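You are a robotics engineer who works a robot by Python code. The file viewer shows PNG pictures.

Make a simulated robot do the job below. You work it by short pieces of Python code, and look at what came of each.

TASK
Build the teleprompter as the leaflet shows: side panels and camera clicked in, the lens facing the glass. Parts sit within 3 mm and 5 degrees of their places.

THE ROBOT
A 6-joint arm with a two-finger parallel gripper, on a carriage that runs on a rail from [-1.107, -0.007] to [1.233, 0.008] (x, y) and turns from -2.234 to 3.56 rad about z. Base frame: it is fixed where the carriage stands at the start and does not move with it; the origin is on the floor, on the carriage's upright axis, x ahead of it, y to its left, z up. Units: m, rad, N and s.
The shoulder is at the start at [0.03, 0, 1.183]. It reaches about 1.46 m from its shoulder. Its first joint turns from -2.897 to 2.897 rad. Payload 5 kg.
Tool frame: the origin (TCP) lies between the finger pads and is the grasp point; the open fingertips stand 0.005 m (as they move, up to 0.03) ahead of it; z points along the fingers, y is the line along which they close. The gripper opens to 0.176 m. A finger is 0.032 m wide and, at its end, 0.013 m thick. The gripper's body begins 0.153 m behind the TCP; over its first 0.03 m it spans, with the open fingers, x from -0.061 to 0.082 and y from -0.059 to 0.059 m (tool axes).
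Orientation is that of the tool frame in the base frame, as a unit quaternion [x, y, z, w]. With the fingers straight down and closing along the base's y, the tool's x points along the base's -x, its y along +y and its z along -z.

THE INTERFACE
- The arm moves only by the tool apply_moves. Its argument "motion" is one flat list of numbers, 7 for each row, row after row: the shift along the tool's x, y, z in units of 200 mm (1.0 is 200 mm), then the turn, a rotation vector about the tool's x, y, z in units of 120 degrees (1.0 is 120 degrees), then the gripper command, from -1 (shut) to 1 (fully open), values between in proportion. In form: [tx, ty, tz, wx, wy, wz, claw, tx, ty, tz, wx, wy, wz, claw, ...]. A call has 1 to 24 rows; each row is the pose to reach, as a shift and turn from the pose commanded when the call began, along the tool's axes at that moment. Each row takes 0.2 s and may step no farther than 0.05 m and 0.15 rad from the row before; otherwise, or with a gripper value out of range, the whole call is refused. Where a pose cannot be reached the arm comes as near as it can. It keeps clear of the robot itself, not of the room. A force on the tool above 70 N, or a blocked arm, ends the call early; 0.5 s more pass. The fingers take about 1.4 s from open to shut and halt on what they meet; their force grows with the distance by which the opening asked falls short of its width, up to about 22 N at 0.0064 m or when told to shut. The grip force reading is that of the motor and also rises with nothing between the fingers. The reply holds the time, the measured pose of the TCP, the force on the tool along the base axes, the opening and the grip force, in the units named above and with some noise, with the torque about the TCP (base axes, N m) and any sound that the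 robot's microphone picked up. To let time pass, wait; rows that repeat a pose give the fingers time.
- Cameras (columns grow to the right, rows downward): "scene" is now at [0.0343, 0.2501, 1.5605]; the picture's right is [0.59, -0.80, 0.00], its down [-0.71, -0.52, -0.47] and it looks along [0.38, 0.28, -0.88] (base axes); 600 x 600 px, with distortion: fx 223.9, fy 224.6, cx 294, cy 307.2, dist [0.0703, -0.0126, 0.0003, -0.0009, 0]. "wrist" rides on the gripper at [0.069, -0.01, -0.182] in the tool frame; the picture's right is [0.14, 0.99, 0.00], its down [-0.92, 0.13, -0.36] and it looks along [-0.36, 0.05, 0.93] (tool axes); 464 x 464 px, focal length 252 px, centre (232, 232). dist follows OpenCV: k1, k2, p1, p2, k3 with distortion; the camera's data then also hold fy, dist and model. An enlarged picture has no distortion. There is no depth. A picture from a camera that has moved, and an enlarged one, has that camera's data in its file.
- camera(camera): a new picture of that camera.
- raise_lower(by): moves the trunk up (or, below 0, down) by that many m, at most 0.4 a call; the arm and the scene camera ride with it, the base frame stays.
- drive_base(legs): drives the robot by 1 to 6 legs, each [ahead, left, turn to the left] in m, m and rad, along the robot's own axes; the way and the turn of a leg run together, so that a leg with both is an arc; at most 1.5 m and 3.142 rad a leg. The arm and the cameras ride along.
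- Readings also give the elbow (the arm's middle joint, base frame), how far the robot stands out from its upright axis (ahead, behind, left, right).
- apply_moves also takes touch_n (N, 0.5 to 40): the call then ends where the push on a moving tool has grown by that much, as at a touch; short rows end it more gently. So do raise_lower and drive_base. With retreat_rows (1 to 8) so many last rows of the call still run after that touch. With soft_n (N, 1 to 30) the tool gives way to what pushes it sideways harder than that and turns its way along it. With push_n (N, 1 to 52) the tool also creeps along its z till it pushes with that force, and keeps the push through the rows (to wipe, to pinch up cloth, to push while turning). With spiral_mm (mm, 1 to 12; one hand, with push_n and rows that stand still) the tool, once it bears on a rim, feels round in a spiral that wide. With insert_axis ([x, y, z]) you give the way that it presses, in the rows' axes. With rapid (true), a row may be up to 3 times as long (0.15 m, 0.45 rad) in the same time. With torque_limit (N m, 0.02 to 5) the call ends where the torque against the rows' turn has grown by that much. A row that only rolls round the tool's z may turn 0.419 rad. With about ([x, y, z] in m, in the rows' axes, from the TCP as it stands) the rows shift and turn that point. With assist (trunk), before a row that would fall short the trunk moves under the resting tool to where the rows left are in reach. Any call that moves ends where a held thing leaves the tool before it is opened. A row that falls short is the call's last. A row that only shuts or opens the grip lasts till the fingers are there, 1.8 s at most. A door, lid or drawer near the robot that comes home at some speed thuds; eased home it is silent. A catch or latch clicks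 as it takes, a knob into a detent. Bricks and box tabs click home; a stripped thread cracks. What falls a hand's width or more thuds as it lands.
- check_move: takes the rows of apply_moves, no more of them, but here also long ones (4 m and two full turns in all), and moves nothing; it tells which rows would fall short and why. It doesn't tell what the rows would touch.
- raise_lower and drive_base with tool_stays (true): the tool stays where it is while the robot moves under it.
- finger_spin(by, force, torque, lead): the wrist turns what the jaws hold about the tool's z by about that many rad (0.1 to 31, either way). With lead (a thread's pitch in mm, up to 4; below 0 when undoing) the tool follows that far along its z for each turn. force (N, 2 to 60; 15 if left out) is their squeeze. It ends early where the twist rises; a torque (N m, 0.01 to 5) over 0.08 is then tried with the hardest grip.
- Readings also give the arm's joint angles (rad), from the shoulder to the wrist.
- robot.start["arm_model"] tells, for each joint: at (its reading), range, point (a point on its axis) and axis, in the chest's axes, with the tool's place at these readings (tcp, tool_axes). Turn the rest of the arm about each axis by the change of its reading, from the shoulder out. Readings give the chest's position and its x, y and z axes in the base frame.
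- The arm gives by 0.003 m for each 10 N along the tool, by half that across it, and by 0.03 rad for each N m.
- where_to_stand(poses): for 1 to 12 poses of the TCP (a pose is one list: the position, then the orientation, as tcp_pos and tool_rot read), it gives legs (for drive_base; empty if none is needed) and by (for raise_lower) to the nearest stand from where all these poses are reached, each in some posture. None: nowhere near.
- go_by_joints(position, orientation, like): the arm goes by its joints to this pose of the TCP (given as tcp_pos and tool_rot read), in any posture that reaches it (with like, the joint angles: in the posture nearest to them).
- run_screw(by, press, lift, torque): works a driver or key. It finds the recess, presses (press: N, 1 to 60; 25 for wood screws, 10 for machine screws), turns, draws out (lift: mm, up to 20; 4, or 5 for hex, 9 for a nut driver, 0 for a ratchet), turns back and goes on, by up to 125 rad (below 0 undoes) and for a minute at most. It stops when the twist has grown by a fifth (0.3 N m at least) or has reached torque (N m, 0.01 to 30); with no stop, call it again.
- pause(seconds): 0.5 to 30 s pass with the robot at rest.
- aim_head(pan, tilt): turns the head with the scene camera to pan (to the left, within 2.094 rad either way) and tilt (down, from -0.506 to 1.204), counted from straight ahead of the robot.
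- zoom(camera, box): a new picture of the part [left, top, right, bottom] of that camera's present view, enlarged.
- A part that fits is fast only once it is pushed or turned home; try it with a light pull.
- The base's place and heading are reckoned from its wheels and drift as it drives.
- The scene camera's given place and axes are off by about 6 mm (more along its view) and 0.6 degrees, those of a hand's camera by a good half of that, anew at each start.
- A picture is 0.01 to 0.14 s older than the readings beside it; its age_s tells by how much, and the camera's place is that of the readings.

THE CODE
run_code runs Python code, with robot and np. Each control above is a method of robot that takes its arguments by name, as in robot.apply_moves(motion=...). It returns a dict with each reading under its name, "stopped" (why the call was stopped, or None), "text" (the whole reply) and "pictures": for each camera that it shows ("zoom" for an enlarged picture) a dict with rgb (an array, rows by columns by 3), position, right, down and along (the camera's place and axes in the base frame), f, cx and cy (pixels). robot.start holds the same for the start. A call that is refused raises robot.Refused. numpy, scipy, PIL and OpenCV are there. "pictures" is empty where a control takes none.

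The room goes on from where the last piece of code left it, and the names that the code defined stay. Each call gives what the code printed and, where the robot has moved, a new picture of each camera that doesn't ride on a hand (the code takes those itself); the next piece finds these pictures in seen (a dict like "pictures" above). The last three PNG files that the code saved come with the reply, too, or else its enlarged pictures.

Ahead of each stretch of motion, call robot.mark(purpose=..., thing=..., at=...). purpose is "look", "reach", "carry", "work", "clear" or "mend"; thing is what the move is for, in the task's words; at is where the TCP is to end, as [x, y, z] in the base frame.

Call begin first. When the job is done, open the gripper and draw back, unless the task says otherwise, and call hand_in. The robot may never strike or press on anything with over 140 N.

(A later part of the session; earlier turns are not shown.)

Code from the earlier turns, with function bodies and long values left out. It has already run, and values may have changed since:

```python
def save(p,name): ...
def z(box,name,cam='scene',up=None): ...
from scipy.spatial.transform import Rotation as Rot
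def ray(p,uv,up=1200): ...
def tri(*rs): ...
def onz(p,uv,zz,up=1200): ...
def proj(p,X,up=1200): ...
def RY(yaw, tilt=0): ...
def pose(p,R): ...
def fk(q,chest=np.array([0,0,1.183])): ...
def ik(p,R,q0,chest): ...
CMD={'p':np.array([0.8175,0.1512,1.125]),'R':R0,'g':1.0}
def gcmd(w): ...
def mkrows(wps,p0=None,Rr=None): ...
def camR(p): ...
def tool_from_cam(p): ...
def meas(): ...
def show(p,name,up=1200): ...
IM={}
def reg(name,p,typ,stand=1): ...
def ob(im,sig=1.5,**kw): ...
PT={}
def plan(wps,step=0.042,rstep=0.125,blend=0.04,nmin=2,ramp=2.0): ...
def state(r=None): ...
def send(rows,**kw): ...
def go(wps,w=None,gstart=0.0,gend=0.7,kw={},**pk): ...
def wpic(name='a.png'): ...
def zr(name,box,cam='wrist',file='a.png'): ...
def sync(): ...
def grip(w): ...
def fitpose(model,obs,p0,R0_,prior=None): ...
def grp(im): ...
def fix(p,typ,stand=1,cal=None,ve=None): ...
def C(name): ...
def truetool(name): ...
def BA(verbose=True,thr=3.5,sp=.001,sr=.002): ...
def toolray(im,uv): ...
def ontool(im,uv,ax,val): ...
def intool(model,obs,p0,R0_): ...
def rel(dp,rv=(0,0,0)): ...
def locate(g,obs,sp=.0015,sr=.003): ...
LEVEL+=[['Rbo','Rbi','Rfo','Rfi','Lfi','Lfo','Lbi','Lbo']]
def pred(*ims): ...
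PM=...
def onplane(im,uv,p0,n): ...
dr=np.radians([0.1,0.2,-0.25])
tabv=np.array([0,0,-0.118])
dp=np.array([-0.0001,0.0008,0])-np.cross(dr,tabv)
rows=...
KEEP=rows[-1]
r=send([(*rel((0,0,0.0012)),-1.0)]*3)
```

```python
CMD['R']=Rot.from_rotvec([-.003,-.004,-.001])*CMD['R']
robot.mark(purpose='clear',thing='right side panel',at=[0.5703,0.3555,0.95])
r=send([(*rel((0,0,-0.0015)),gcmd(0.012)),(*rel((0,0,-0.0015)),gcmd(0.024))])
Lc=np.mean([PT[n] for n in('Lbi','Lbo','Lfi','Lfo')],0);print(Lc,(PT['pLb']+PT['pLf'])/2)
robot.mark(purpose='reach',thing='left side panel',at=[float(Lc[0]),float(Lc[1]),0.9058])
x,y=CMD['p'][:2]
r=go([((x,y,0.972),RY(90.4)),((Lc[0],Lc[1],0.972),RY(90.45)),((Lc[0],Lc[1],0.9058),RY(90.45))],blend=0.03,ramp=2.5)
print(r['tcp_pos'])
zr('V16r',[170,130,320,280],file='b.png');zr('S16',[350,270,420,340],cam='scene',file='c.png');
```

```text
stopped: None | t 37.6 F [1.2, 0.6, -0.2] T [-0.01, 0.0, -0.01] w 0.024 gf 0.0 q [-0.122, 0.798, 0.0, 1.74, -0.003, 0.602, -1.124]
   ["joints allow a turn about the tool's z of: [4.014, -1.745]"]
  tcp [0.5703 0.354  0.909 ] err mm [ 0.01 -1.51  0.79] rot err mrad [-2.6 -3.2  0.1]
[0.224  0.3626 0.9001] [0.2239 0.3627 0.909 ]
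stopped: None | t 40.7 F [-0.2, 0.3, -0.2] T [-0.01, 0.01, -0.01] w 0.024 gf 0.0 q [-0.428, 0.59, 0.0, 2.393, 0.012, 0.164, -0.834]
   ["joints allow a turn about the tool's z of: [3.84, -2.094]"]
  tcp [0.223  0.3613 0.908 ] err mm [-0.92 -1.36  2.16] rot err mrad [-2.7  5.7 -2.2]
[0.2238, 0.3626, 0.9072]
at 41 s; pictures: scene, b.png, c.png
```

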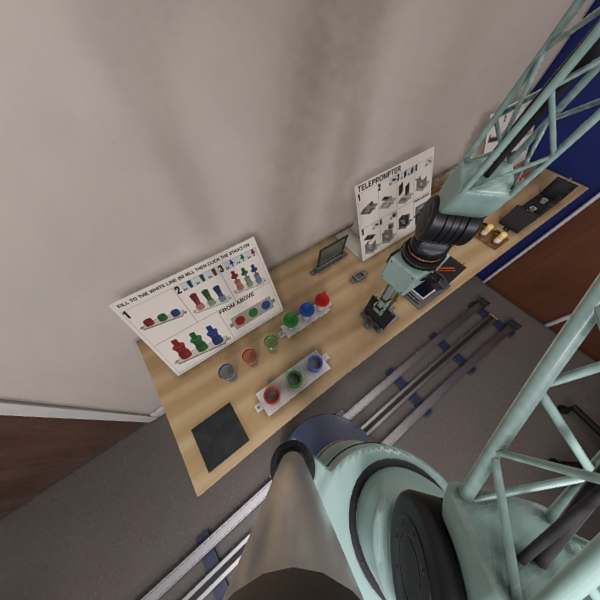

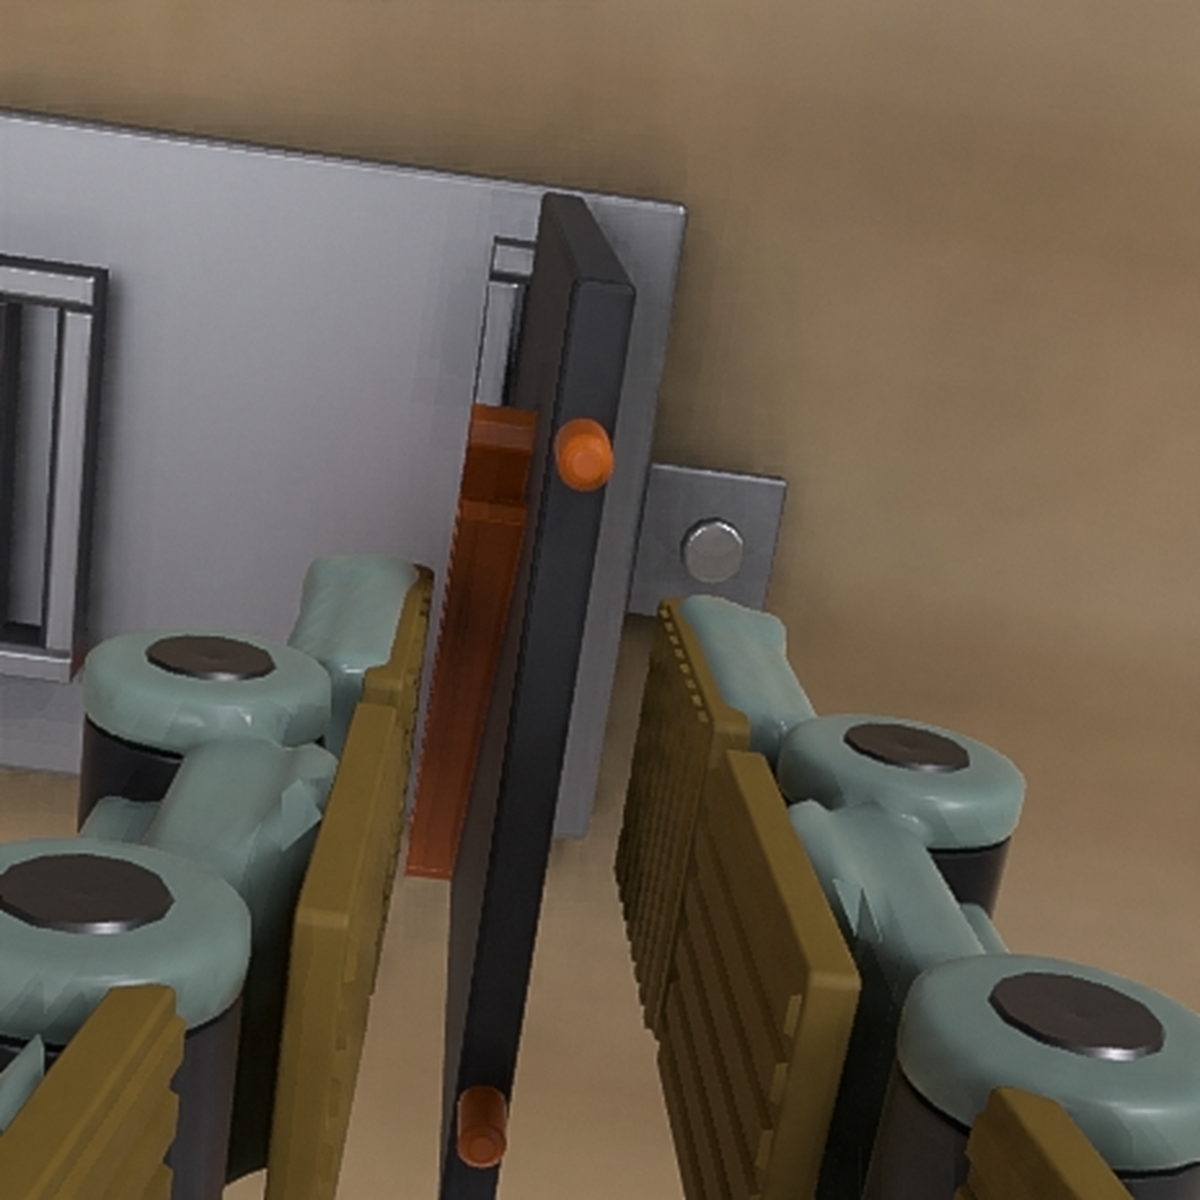

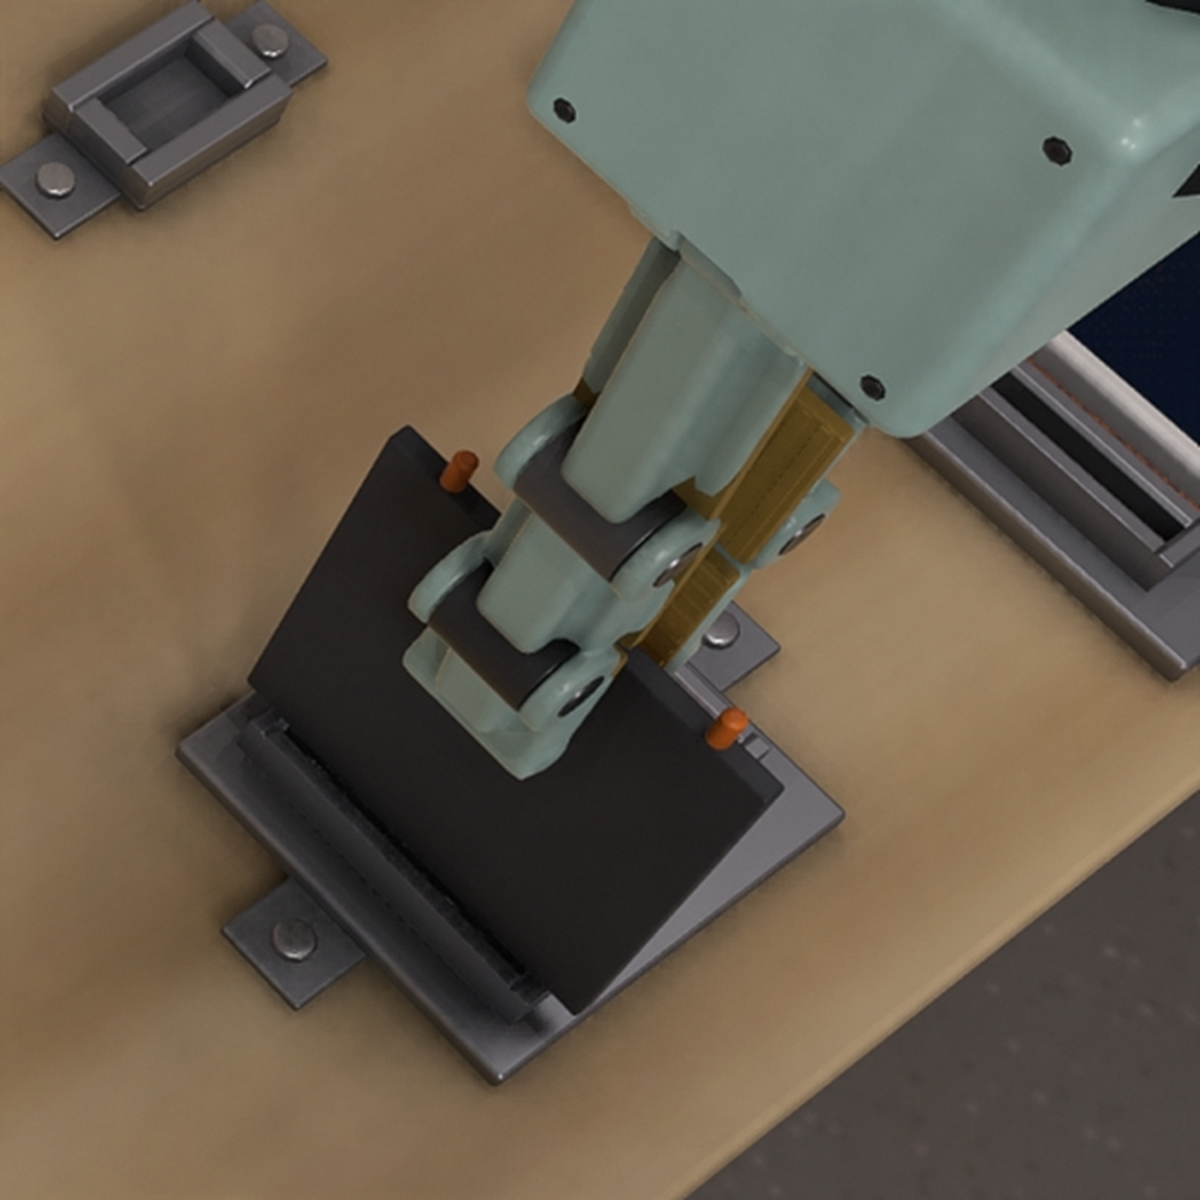

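```python
r=grip(0)
sLc=np.mean([PT['oL%d'%i] for i in (1,2,3,4)],0);print(sLc)
robot.mark(purpose='carry',thing='left side panel',at=[float(sLc[0]),float(sLc[1]),0.908])
x,y=CMD['p'][:2]
r=go([((x,y,0.957),CMD['R']),((sLc[0],sLc[1]+0.0003,0.957),CMD['R']),((sLc[0],sLc[1]+0.0003,0.925),CMD['R'])],step=0.032,blend=0.025,ramp=3)
print(r['tcp_pos'])
zr('V17r',[170,130,320,280],file='a.png');zr('V17a',[20,120,260,360],file='b.png');zr('S17',[378,245,453,320],cam='scene',file='c.png');
pred('V17r','V17a','S17')
```

```text
stopped: None | t 41.4 F [-0.5, -0.4, -0.4] T [0.0, 0.01, 0.01] w 0.0062 gf 20.0 q [-0.428, 0.588, 0.0, 2.393, 0.014, 0.164, -0.836]
   ['mean force: [0.09, -0.15, 0.09]', "joints allow a turn about the tool's z of: [3.84, -2.094]"]
  tcp [0.2229 0.3611 0.9082] err mm [-1.07 -1.53  2.4 ] rot err mrad [-2.   5.5 -2.4]
[0.4202 0.3539 0.7989]
stopped: None | t 44.1 F [-0.8, -0.4, -0.9] T [-0.01, -0.01, 0.0] w 0.0062 gf 20.6 q [-0.216, 0.66, 0.0, 2.056, 0.002, 0.431, -1.035]
   ["joints allow a turn about the tool's z of: [4.014, -1.92]"]
  tcp [0.419  0.3536 0.926 ] err mm [-1.21 -0.68  1.02] rot err mrad [-0.1  4.5 -2.6]
[0.4205, 0.3538, 0.9268]
V17r  bFL=(665,128) kL1=(245,200) kL2=(210,601) rsR=(1055,628) sL=(645,752) kLa=(461,221) kLb=(410,633) oC1=(89,1066) oL1=(598,254) oL2=(524,772) oL3=(489,237) oL4=(421,760)
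V17a  bBL=(1058,828) bFL=(1166,130) bFR=(393,20) btn=(319,973) cs2=(1171,978) kL1=(903,175) kL2=(882,426) kR1=(651,139) kR2=(647,394) lc1=(145,533) lc2=(206,854) lh1=(123,587) lh2=(167,804) sL=(1153,520) sR=(370,422) kLa=(1038,188) kLb=(1006,445) kRa=(511,114) kRb=(518,384) oC1=(806,716) oC2=(799,814) oC3=(645,697) oC4=(642,797) oL1=(1124,209) oL2=(1077,533) oL3=(1055,198) oL4=(1013,525) oR1=(482,173) oR2=(489,414) oR3=(410,163) oR4=(422,406)
S17  bBL=(75,480) bFL=(677,1022) bFR=(1146,656) kL1=(790,833) kL2=(592,661) kR1=(945,715) kR2=(746,549) lc1=(883,189) lh1=(852,138) pLf=(252,1070) pRb=(238,661) pRf=(491,890) rsR=(239,985) sL=(324,769) sR=(856,386) kLa=(709,902) kLb=(503,720) kRa=(1031,655) kRb=(823,486) oC1=(461,388) oC2=(373,315) oC3=(567,315) oC4=(480,243) oL1=(664,926) oL2=(401,694) oL3=(709,892) oL4=(446,662) oR1=(1014,595) oR2=(828,444) oR3=(1056,564) oR4=(868,414) Lfi=(298,1137) Lfo=(280,1151) Rbi=(163,643) Rbo=(181,630) Rbot=(322,1182) Rfi=(520,968) Rfo=(537,954)
at 44 s; pictures: scene, a.png, b.png, c.png
```

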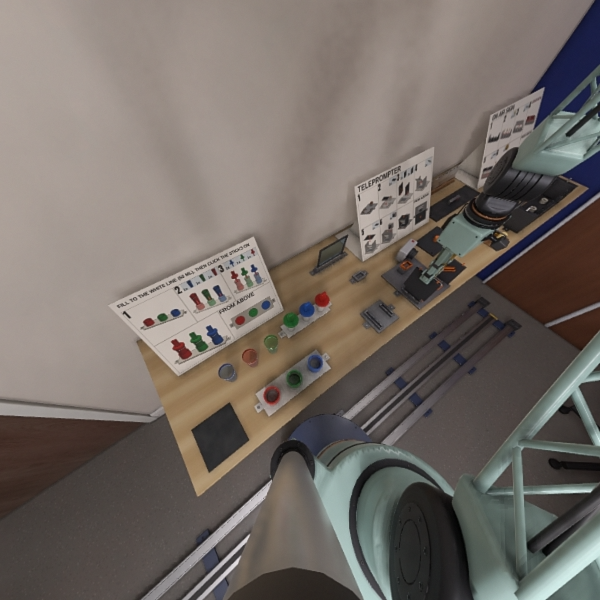

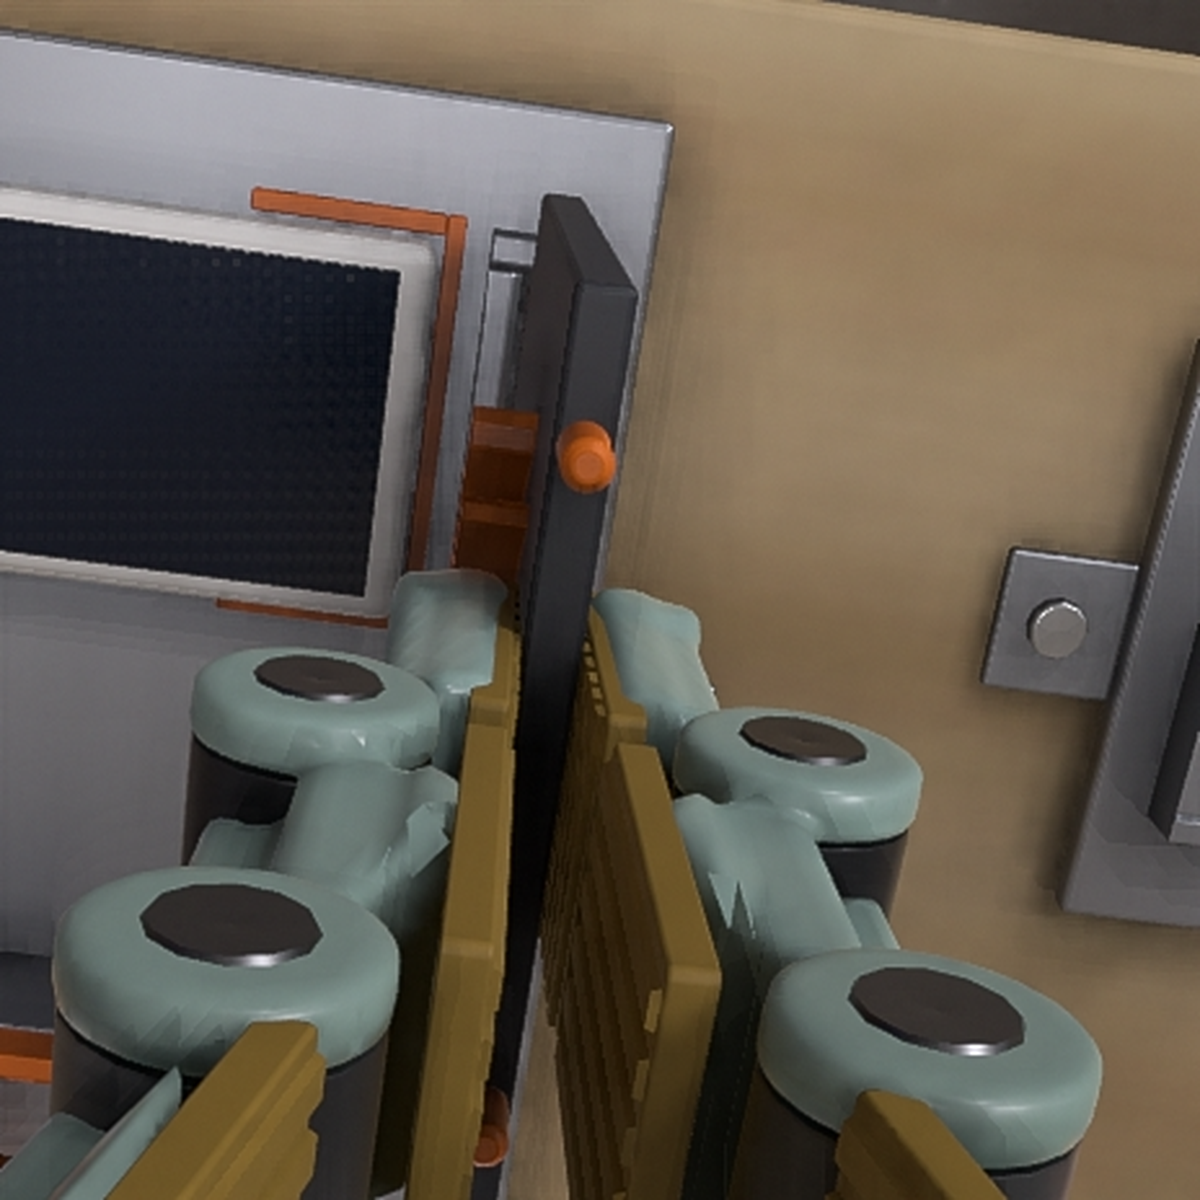

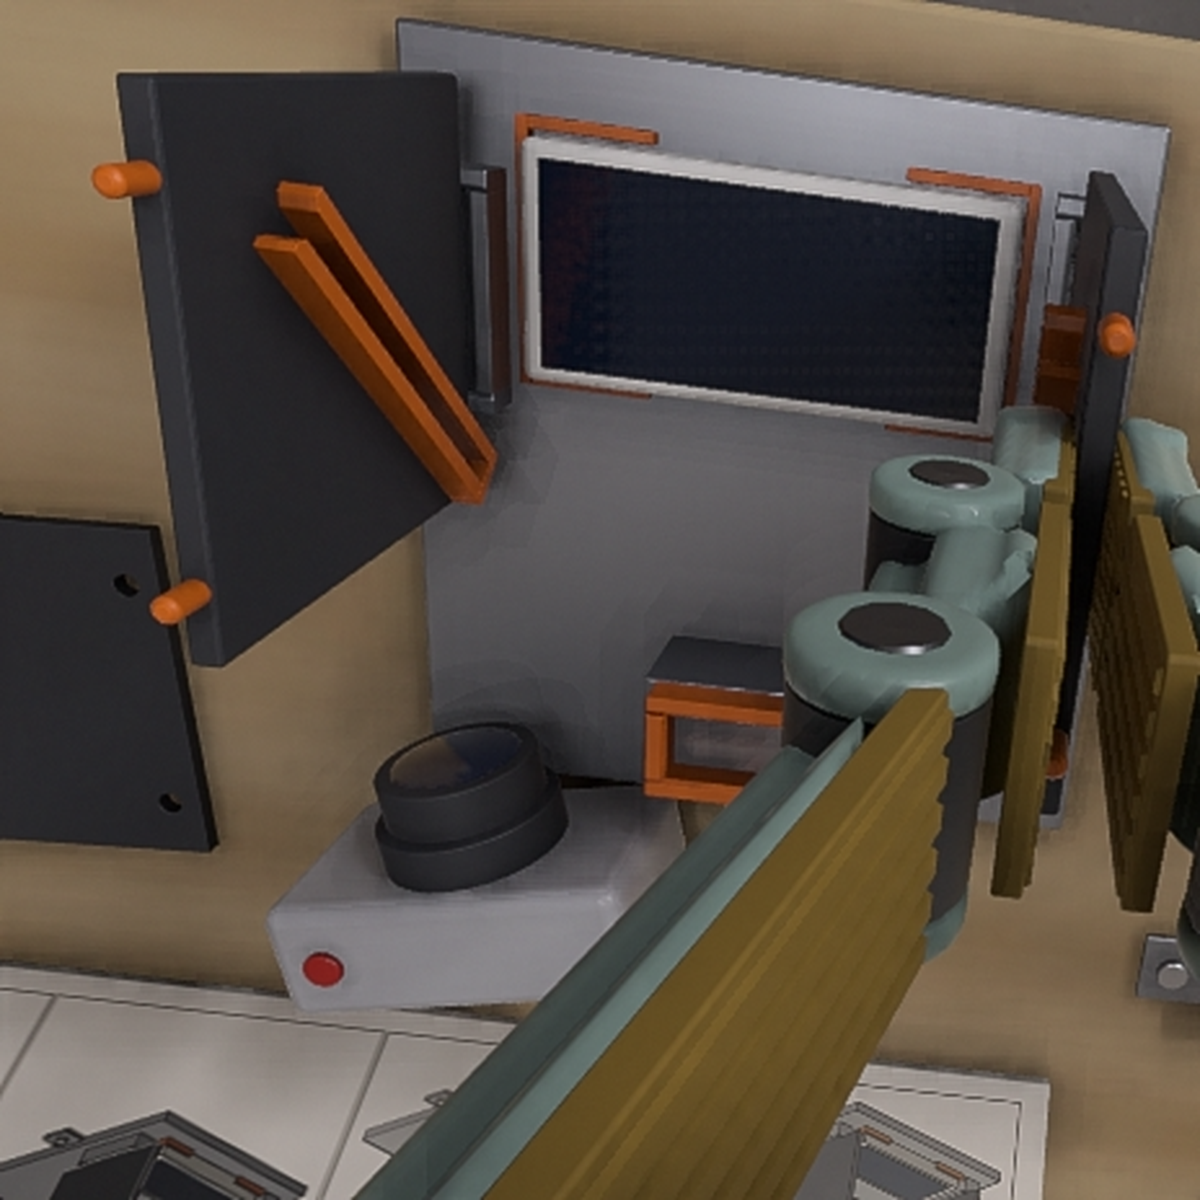

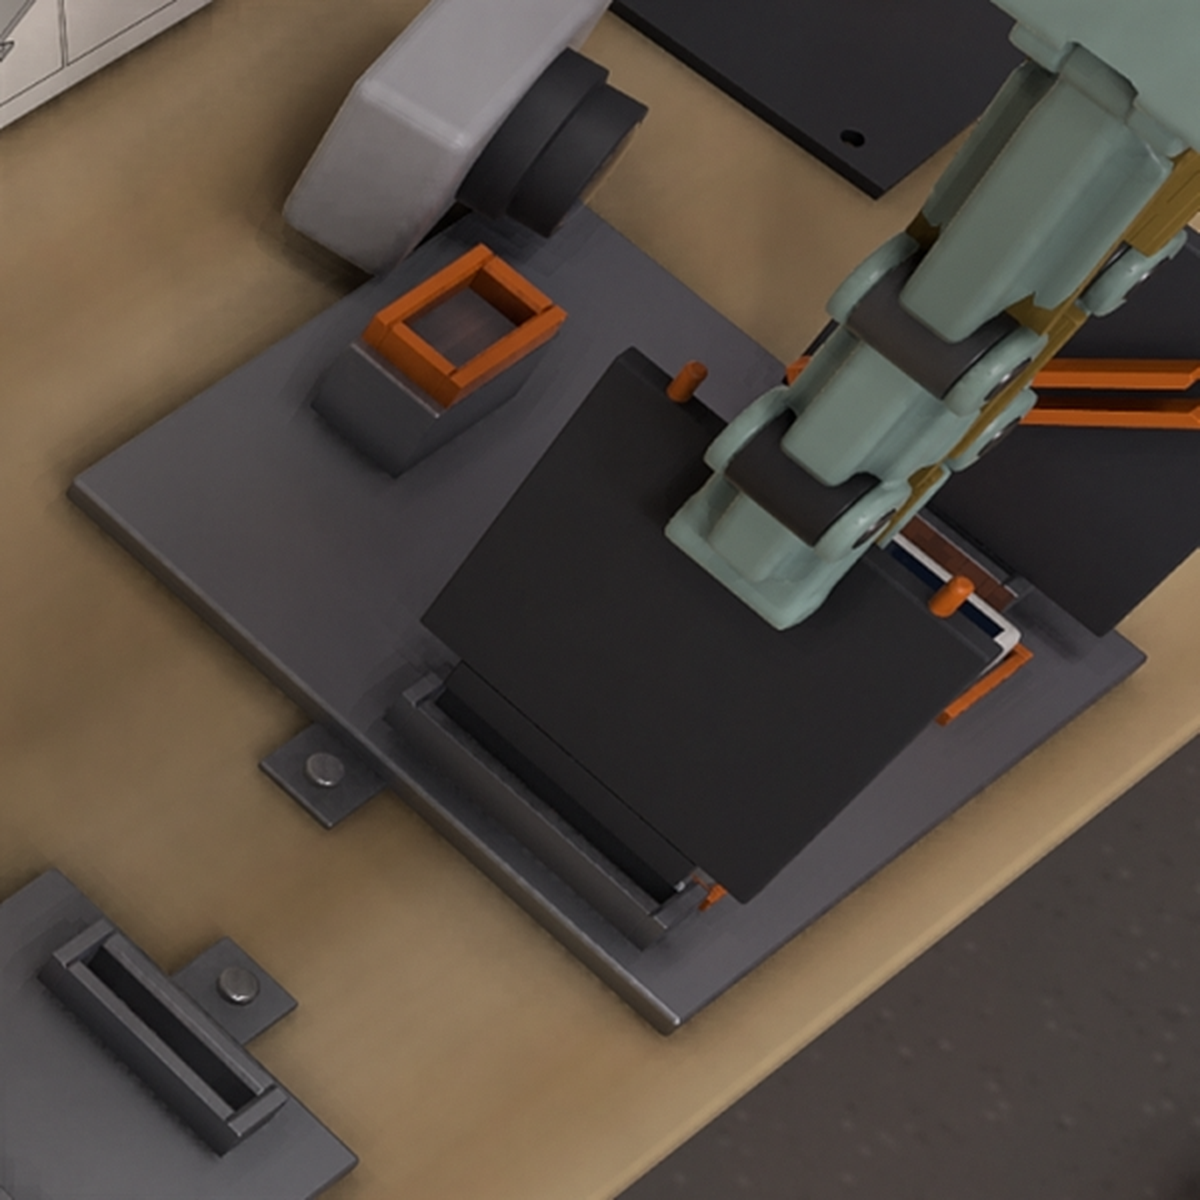

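```python
ob('V17r',bFL=(670,125),kL1=(252,197),rsR=(1059,627),kLa=(468,218),oL3=(494,235))
ob('V17a',bFL=(1170,128),bFR=(398,19),btn=(323,970),cs2=(1172,976),kL1=(908,173),kR1=(657,137),kLa=(1042,186),kRa=(516,113),lh1=(126,585),lh2=(171,802),oC4=(645,795),lc2=(208,851),
   qRf=(107,180),qRb=(164,609),Mfo=(117,73),Mfi=(155,79),Mbo=(192,665),Mbi=(222,667))
ob('S17',bBL=(75,480),bFL=(677,1022),bFR=(1147,657),sL=(324,769),rsR=(239,985),lh1=(853,138),kRa=(1033,655),oC3=(567,315),oC4=(481,243),oL2=(402,693),oL1=(665,928))
ob('S15',qRf=(1152,339),qRb=(762,48),Mbo=(661,20),Mbi=(643,34),lh1=(410,77),bFR=(855,860),kRa=(683,858),kL1=(322,1128),lc1=(456,160),sig=2)
LEVEL+=[['Mfo','Mfi','Mbo','Mbi'],['qRf','qRb']]
BA('oR|oL|q|M',thr=6)
PM.update({'bf+':(.0028,-.0498,-.102),'bf-':(-.0028,-.0498,-.102),'bb-':(-.0028,.0498,-.102)})
obs=[('V17r','pf',(586,465)),('V17r','pb',(487,1153)),('V17r','tf+',(580,282)),('V17r','tf-',(637,291)),('V17r','bf+',(543,194)),('V17r','bf-',(580,198)),
('S17','bf-',(742,904)),('S17','bb-',(420,622)),('S17','pf',(962,585)),('S17','pb',(697,370)),('S17','tb+',(632,346))]
a,b,pp,pR=intool(PM,obs,(0.42,0.354,0.92),Rot.from_euler('z',0.5,degrees=True))
print('panel top',pp,pR.as_euler('xyz',degrees=True),'tab bottom',pp+pR.apply([0,0,-.113]),'in tool',a)
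sLc=np.mean([PT['oL%d'%i] for i in (1,2,3,4)],0);print('socket',sLc,truetool('V17r')[0])
nx=pR.apply([1,0,0])
for n,uv,dx in [('tab f top',(697,866),-.003),('tab b top',(464,660),-.003)]:
    print(n,pR.inv().apply(onplane('S17',uv,pp+nx*dx,nx)-pp))
```

```text
rms 0.67562404696565 {'w': array([-2.49, -1.96,  3.87, -0.92, -0.52,  2.83]), 's': array([-1.  , 10.75, -1.63,  3.34,  8.34,  2.53]), 'odo': array([ 0.41,  0.55, -0.48]), 'f': array([ 15.57,   0.33,   5.32, -36.45])} {0.0801: np.float64(0.023143887336704107), 0.0297: np.float64(0.023250413903863384)}
sd [0.26 0.46 1.21 1.09 1.13 1.11 1.61 1.43 2.01 1.38 1.42 1.55 1.07 1.07 1.32 0.13 0.28 1.06 1.13 1.15 0.72]
S0 [-0.1 -0.2  0.5 -0.8 -0.1 -0.6]
S1 [ 0.1 -0.1 -0.1  1.   0.3 -0.5]
S12 [ 0.3 -0.4  0.1  0.7  0.4 -0.1]
S15 [-1.3  0.8 -0.4 -1.1 -0.8  0.5]
S17 [ 0.4 -0.2 -0.2  0.1  0.1  0.3]
V1 [ 1.7  0.1  0.6 -1.3 -0.6  0.7]
V10 [ 0.5 -0.2  0.  -0.   1.   1. ]
V12 [ 0.1  1.7  0.4 -0.  -0.5 -1.1]
V17 [ 1.8 -0.1  0.5  1.   2.3  0.8]
V2 [ 1.   1.  -0.5  0.7 -0.7 -1.3]
V3 [-0.1 -0.3 -0.5 -0.4  0.2 -0.1]
V4 [-0.6 -0.7 -0.9 -0.1  0.5 -0.1]
V7 [ 0.1 -0.7 -0.4 -0.2 -0.8  0.6]
W [ 0.2  0.4 -0.6 -0.8 -0.6 -0.7]
  res ('S0base', 'oL1', array([6.2939, 1.43  ]))
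  res ('S0base', 'oC1', array([3.8741, 5.5063]))
  res ('S1base', 'oR2', array([ 0.9064, -7.1114]))
  res ('S1base', 'oC1', array([ 8.0617, -0.2688]))
Mbi [0.5706 0.4064 0.8973] [0.9 0.7 1.6]
Mbo [0.5758 0.4065 0.8973] [0.9 0.6 1.6]
Mfi [0.5708 0.306  0.8972] [0.8 0.5 1.6]
Mfo [0.5765 0.3059 0.8972] [0.8 0.5 1.6]
oL1 [0.4129 0.3128 0.7962] [0.5 0.5 1.5]
oL2 [0.4119 0.3952 0.7962] [0.5 0.5 1.5]
oL3 [0.4293 0.3128 0.7962] [0.5 0.5 1.5]
oL4 [0.4286 0.3953 0.7961] [0.5 0.5 1.5]
oR1 [0.5628 0.3261 0.7962] [0.5 0.4 1.5]
oR2 [0.5624 0.3845 0.796 ] [0.5 0.5 1.5]
oR3 [0.5793 0.3261 0.7962] [0.5 0.4 1.5]
oR4 [0.5788 0.3847 0.7962] [0.5 0.5 1.5]
qRb [0.573  0.3914 0.9064] [0.8 0.6 1.6]
qRf [0.5735 0.3207 0.9064] [0.8 0.5 1.6]
  fit res [ 2.3  2.5  1.7 -8.5 -3.4  0.8  0.6 -0.1 -0.  -0.1  3.2  1.3  3.2 -2.9 -0.5 -4.3 -0.1 -2.5 -0.8 -1.5 -0.3 -1.4]
panel top [0.4203 0.3547 0.9166] [-0.1198 -0.065   0.7706] tab bottom [0.4205 0.3545 0.8036] in tool [-0.0012  0.0004  0.0099]
socket [0.4207 0.354  0.7962] [0.4208 0.3535 0.9265]
tab f top [-0.003  -0.0367 -0.1035]
tab b top [-0.003   0.0351 -0.1027]
at 44 s; pictures: none, as the robot has not moved
```

```python
dr=np.radians([0.05,0.0,-0.2])
dp=np.array([0.0001,-0.0001,0])-np.cross(dr,tabv)
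robot.mark(purpose='work',thing='left side panel',at=[0.4204,0.354,0.908])
rows=[(*rel(dp*min(1,k/2)+[0,0,-zz],dr*min(1,k/2)),-1.0) for k,zz in enumerate([0.003,0.006,0.0085,0.011,0.0135,0.016,0.018,0.020,0.022,0.024],1)]
KEEP=rows[-1]
r=send(rows,touch_n=6);print(r['tcp_pos'])
if 'snap' in r['text']:
    CMD['p']=np.r_[KEEP[0][:2],(r['tcp_pos'][2]+CMD['p'][2])/2];CMD['R']=KEEP[1]
    r=send([(*rel((0,0,-0.002)),-1.0),(*rel((0,0,-0.004)),-1.0),(*rel((0,0,-0.004)),-1.0)]);print(r['tcp_pos'])
    r=send([(*rel((0,0,0.003)),-1.0),(*rel((0,0,0.0054)),-1.0),(*rel((0,0,0.0054)),-1.0)]);print(r['tcp_pos'])
zr('V18r',[170,130,320,280],file='a.png');zr('S18',[378,245,453,320],cam='scene',file='c.png');
```

```text
stopped: stopped in row 9: the force on the tool changed by as much as was asked; the commanded pose now lies on the row's line, as far along as the tool got | t 46.3 F [-0.1, 0.0, 0.3] T [0.03, 0.04, 0.04] w 0.0062 gf 20.4 q [-0.215, 0.682, 0.0, 2.059, 0.003, 0.405, -1.038]
   ["joints allow a turn about the tool's z of: [4.014, -1.92]", 'heard: snap', "stopped in row 9: the force on the tool changed by as much as was asked; the commanded pose now lies on the row's line, as far along as the tool got"]
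  tcp [0.4208 0.3521 0.9087] err mm [0. 0. 0.] rot err mrad [0. 0. 0.]
[0.4208, 0.3526, 0.9101]
stopped: None | t 47.0 F [-1.0, -1.8, 11.4] T [-0.02, -0.01, 0.02] w 0.0062 gf 20.5 q [-0.215, 0.684, 0.0, 2.058, 0.003, 0.405, -1.038]
   ["joints allow a turn about the tool's z of: [4.014, -1.92]"]
  tcp [0.4208 0.352  0.9087] err mm [ 0.49 -1.99  3.3 ] rot err mrad [-2.1  2.8  0.9]
[0.4208, 0.3526, 0.9101]
stopped: None | t 47.7 F [-0.1, 0.6, -2.5] T [0.0, 0.01, 0.01] w 0.0062 gf 20.4 q [-0.215, 0.682, 0.0, 2.059, 0.003, 0.405, -1.038]
   ["joints allow a turn about the tool's z of: [4.014, -1.92]"]
  tcp [0.4208 0.3521 0.9087] err mm [ 0.5  -1.98 -2.09] rot err mrad [-2.1  2.8  0.9]
[0.4208, 0.3526, 0.9101]
at 48 s; pictures: scene, a.png, c.png
```

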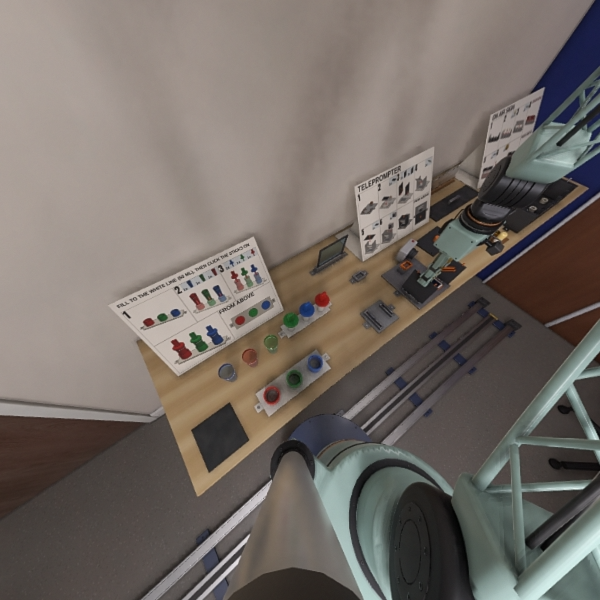

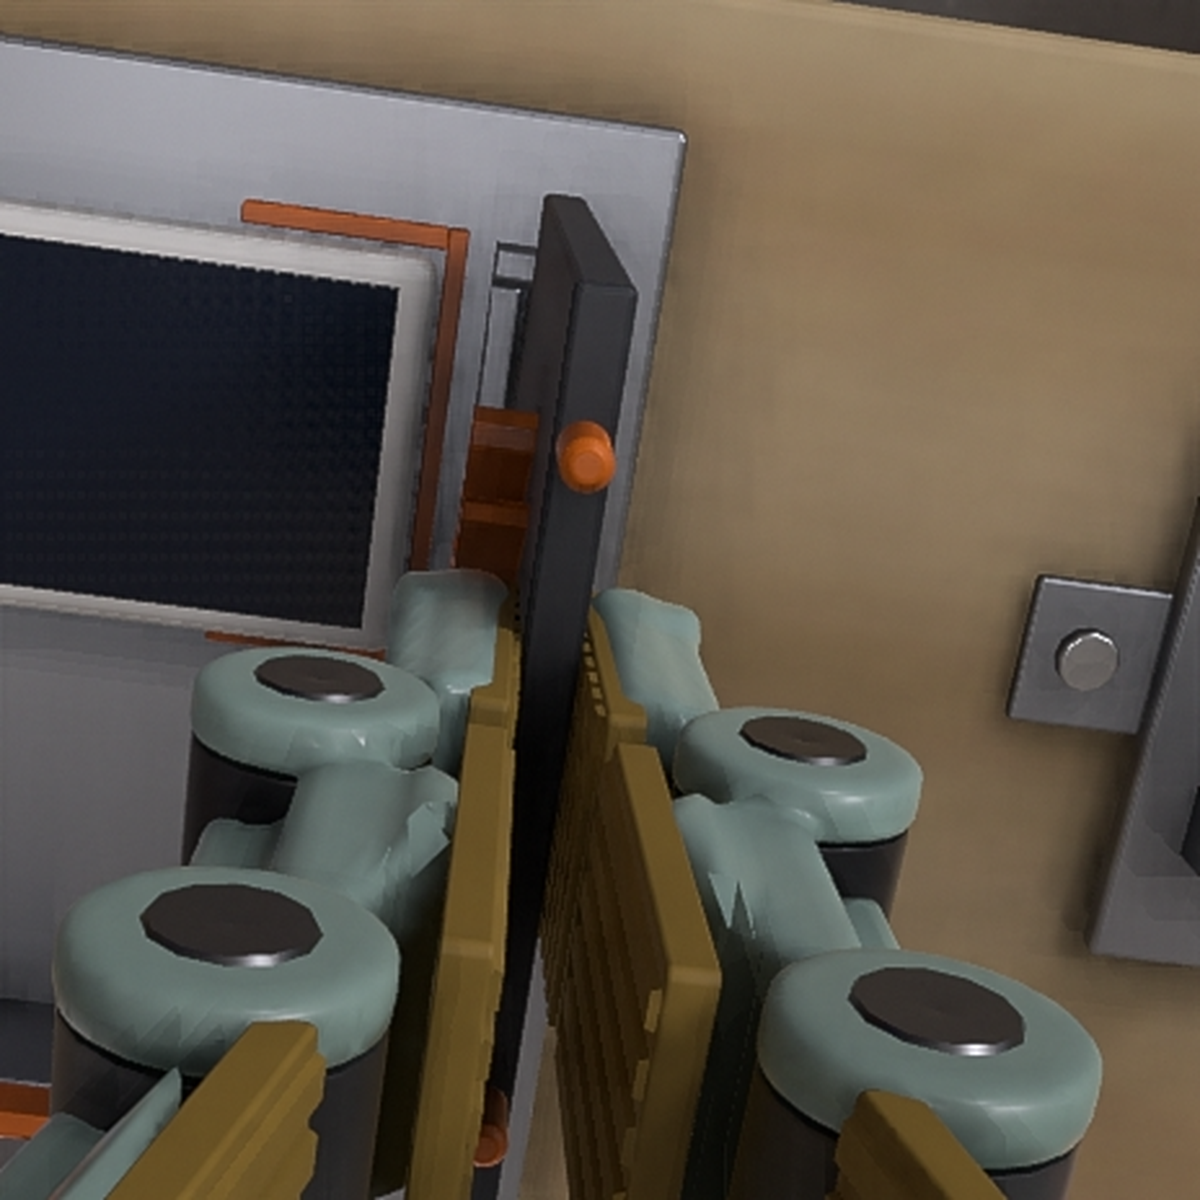

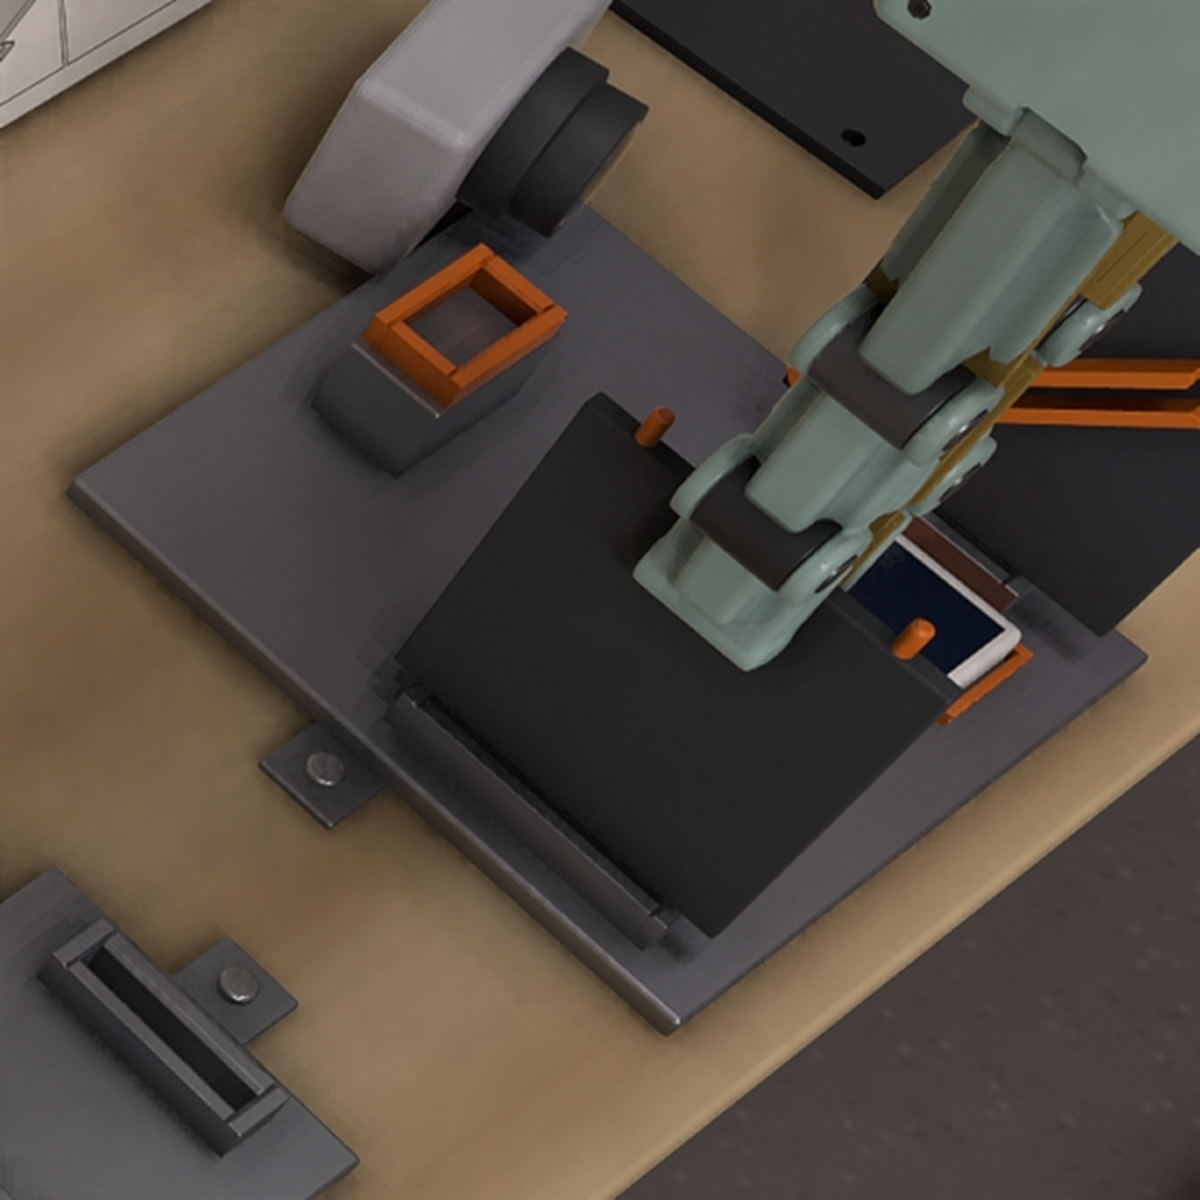

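```python
for n in ['S1base','S4ph','S7','S12','S15','S17','S18']:
    p=IM[n][0];print(n,p['position'],p['along'],p['right'])
zr('S18g',[300,222,360,282],cam='scene',file='a.png')
zr('V18a',[20,120,260,360],file='b.png')
pred('S18g','V18a')
```

```text
S1base [-0.2263  0.2469  1.5604] [ 0.2712  0.389  -0.8804] [ 0.8204 -0.5718  0.0001]
S4ph [-0.2283  0.2465  1.5605] [ 0.2716  0.3895 -0.8801] [ 0.8208 -0.5712  0.0006]
S7 [-0.2272  0.2466  1.5605] [ 0.2711  0.3893 -0.8803] [ 0.8207 -0.5714  0.0001]
S12 [-0.2271  0.2466  1.5605] [ 0.271   0.3893 -0.8804] [ 0.8207 -0.5714  0.    ]
S15 [-0.227   0.2467  1.5604] [ 0.271   0.3892 -0.8804] [ 0.8207 -0.5714  0.    ]
S17 [-0.2273  0.2465  1.5605] [ 0.2711  0.3893 -0.8803] [ 0.8207 -0.5714  0.    ]
S18 [-0.227   0.2467  1.5604] [ 0.271   0.3892 -0.8804] [ 0.8207 -0.5714  0.    ]
S18g  cs1=(1051,1163) gs1=(250,1003) gs2=(897,621)
V18a  bBL=(1063,867) bFL=(1177,140) bFR=(364,25) btn=(288,1025) cs2=(1180,1020) kL1=(901,187) kL2=(878,450) kR1=(636,150) kR2=(632,417) lc1=(109,561) lc2=(176,892) lh1=(86,616) lh2=(134,841) sL=(1163,547) sR=(343,445) kLa=(1043,201) kLb=(1009,471) kRa=(488,124) kRb=(497,406) oC1=(798,755) oC2=(792,857) oC3=(629,736) oC4=(627,839) oL1=(1134,223) oL2=(1084,562) oL3=(1061,213) oL4=(1017,554) oR1=(456,186) oR2=(466,439) oR3=(381,175) oR4=(395,430) Mbi=(159,719) Mbo=(127,716) Mfi=(76,92) Mfo=(35,86) qRb=(94,661) qRf=(22,203)
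at 48 s; pictures: a.png, b.png
```

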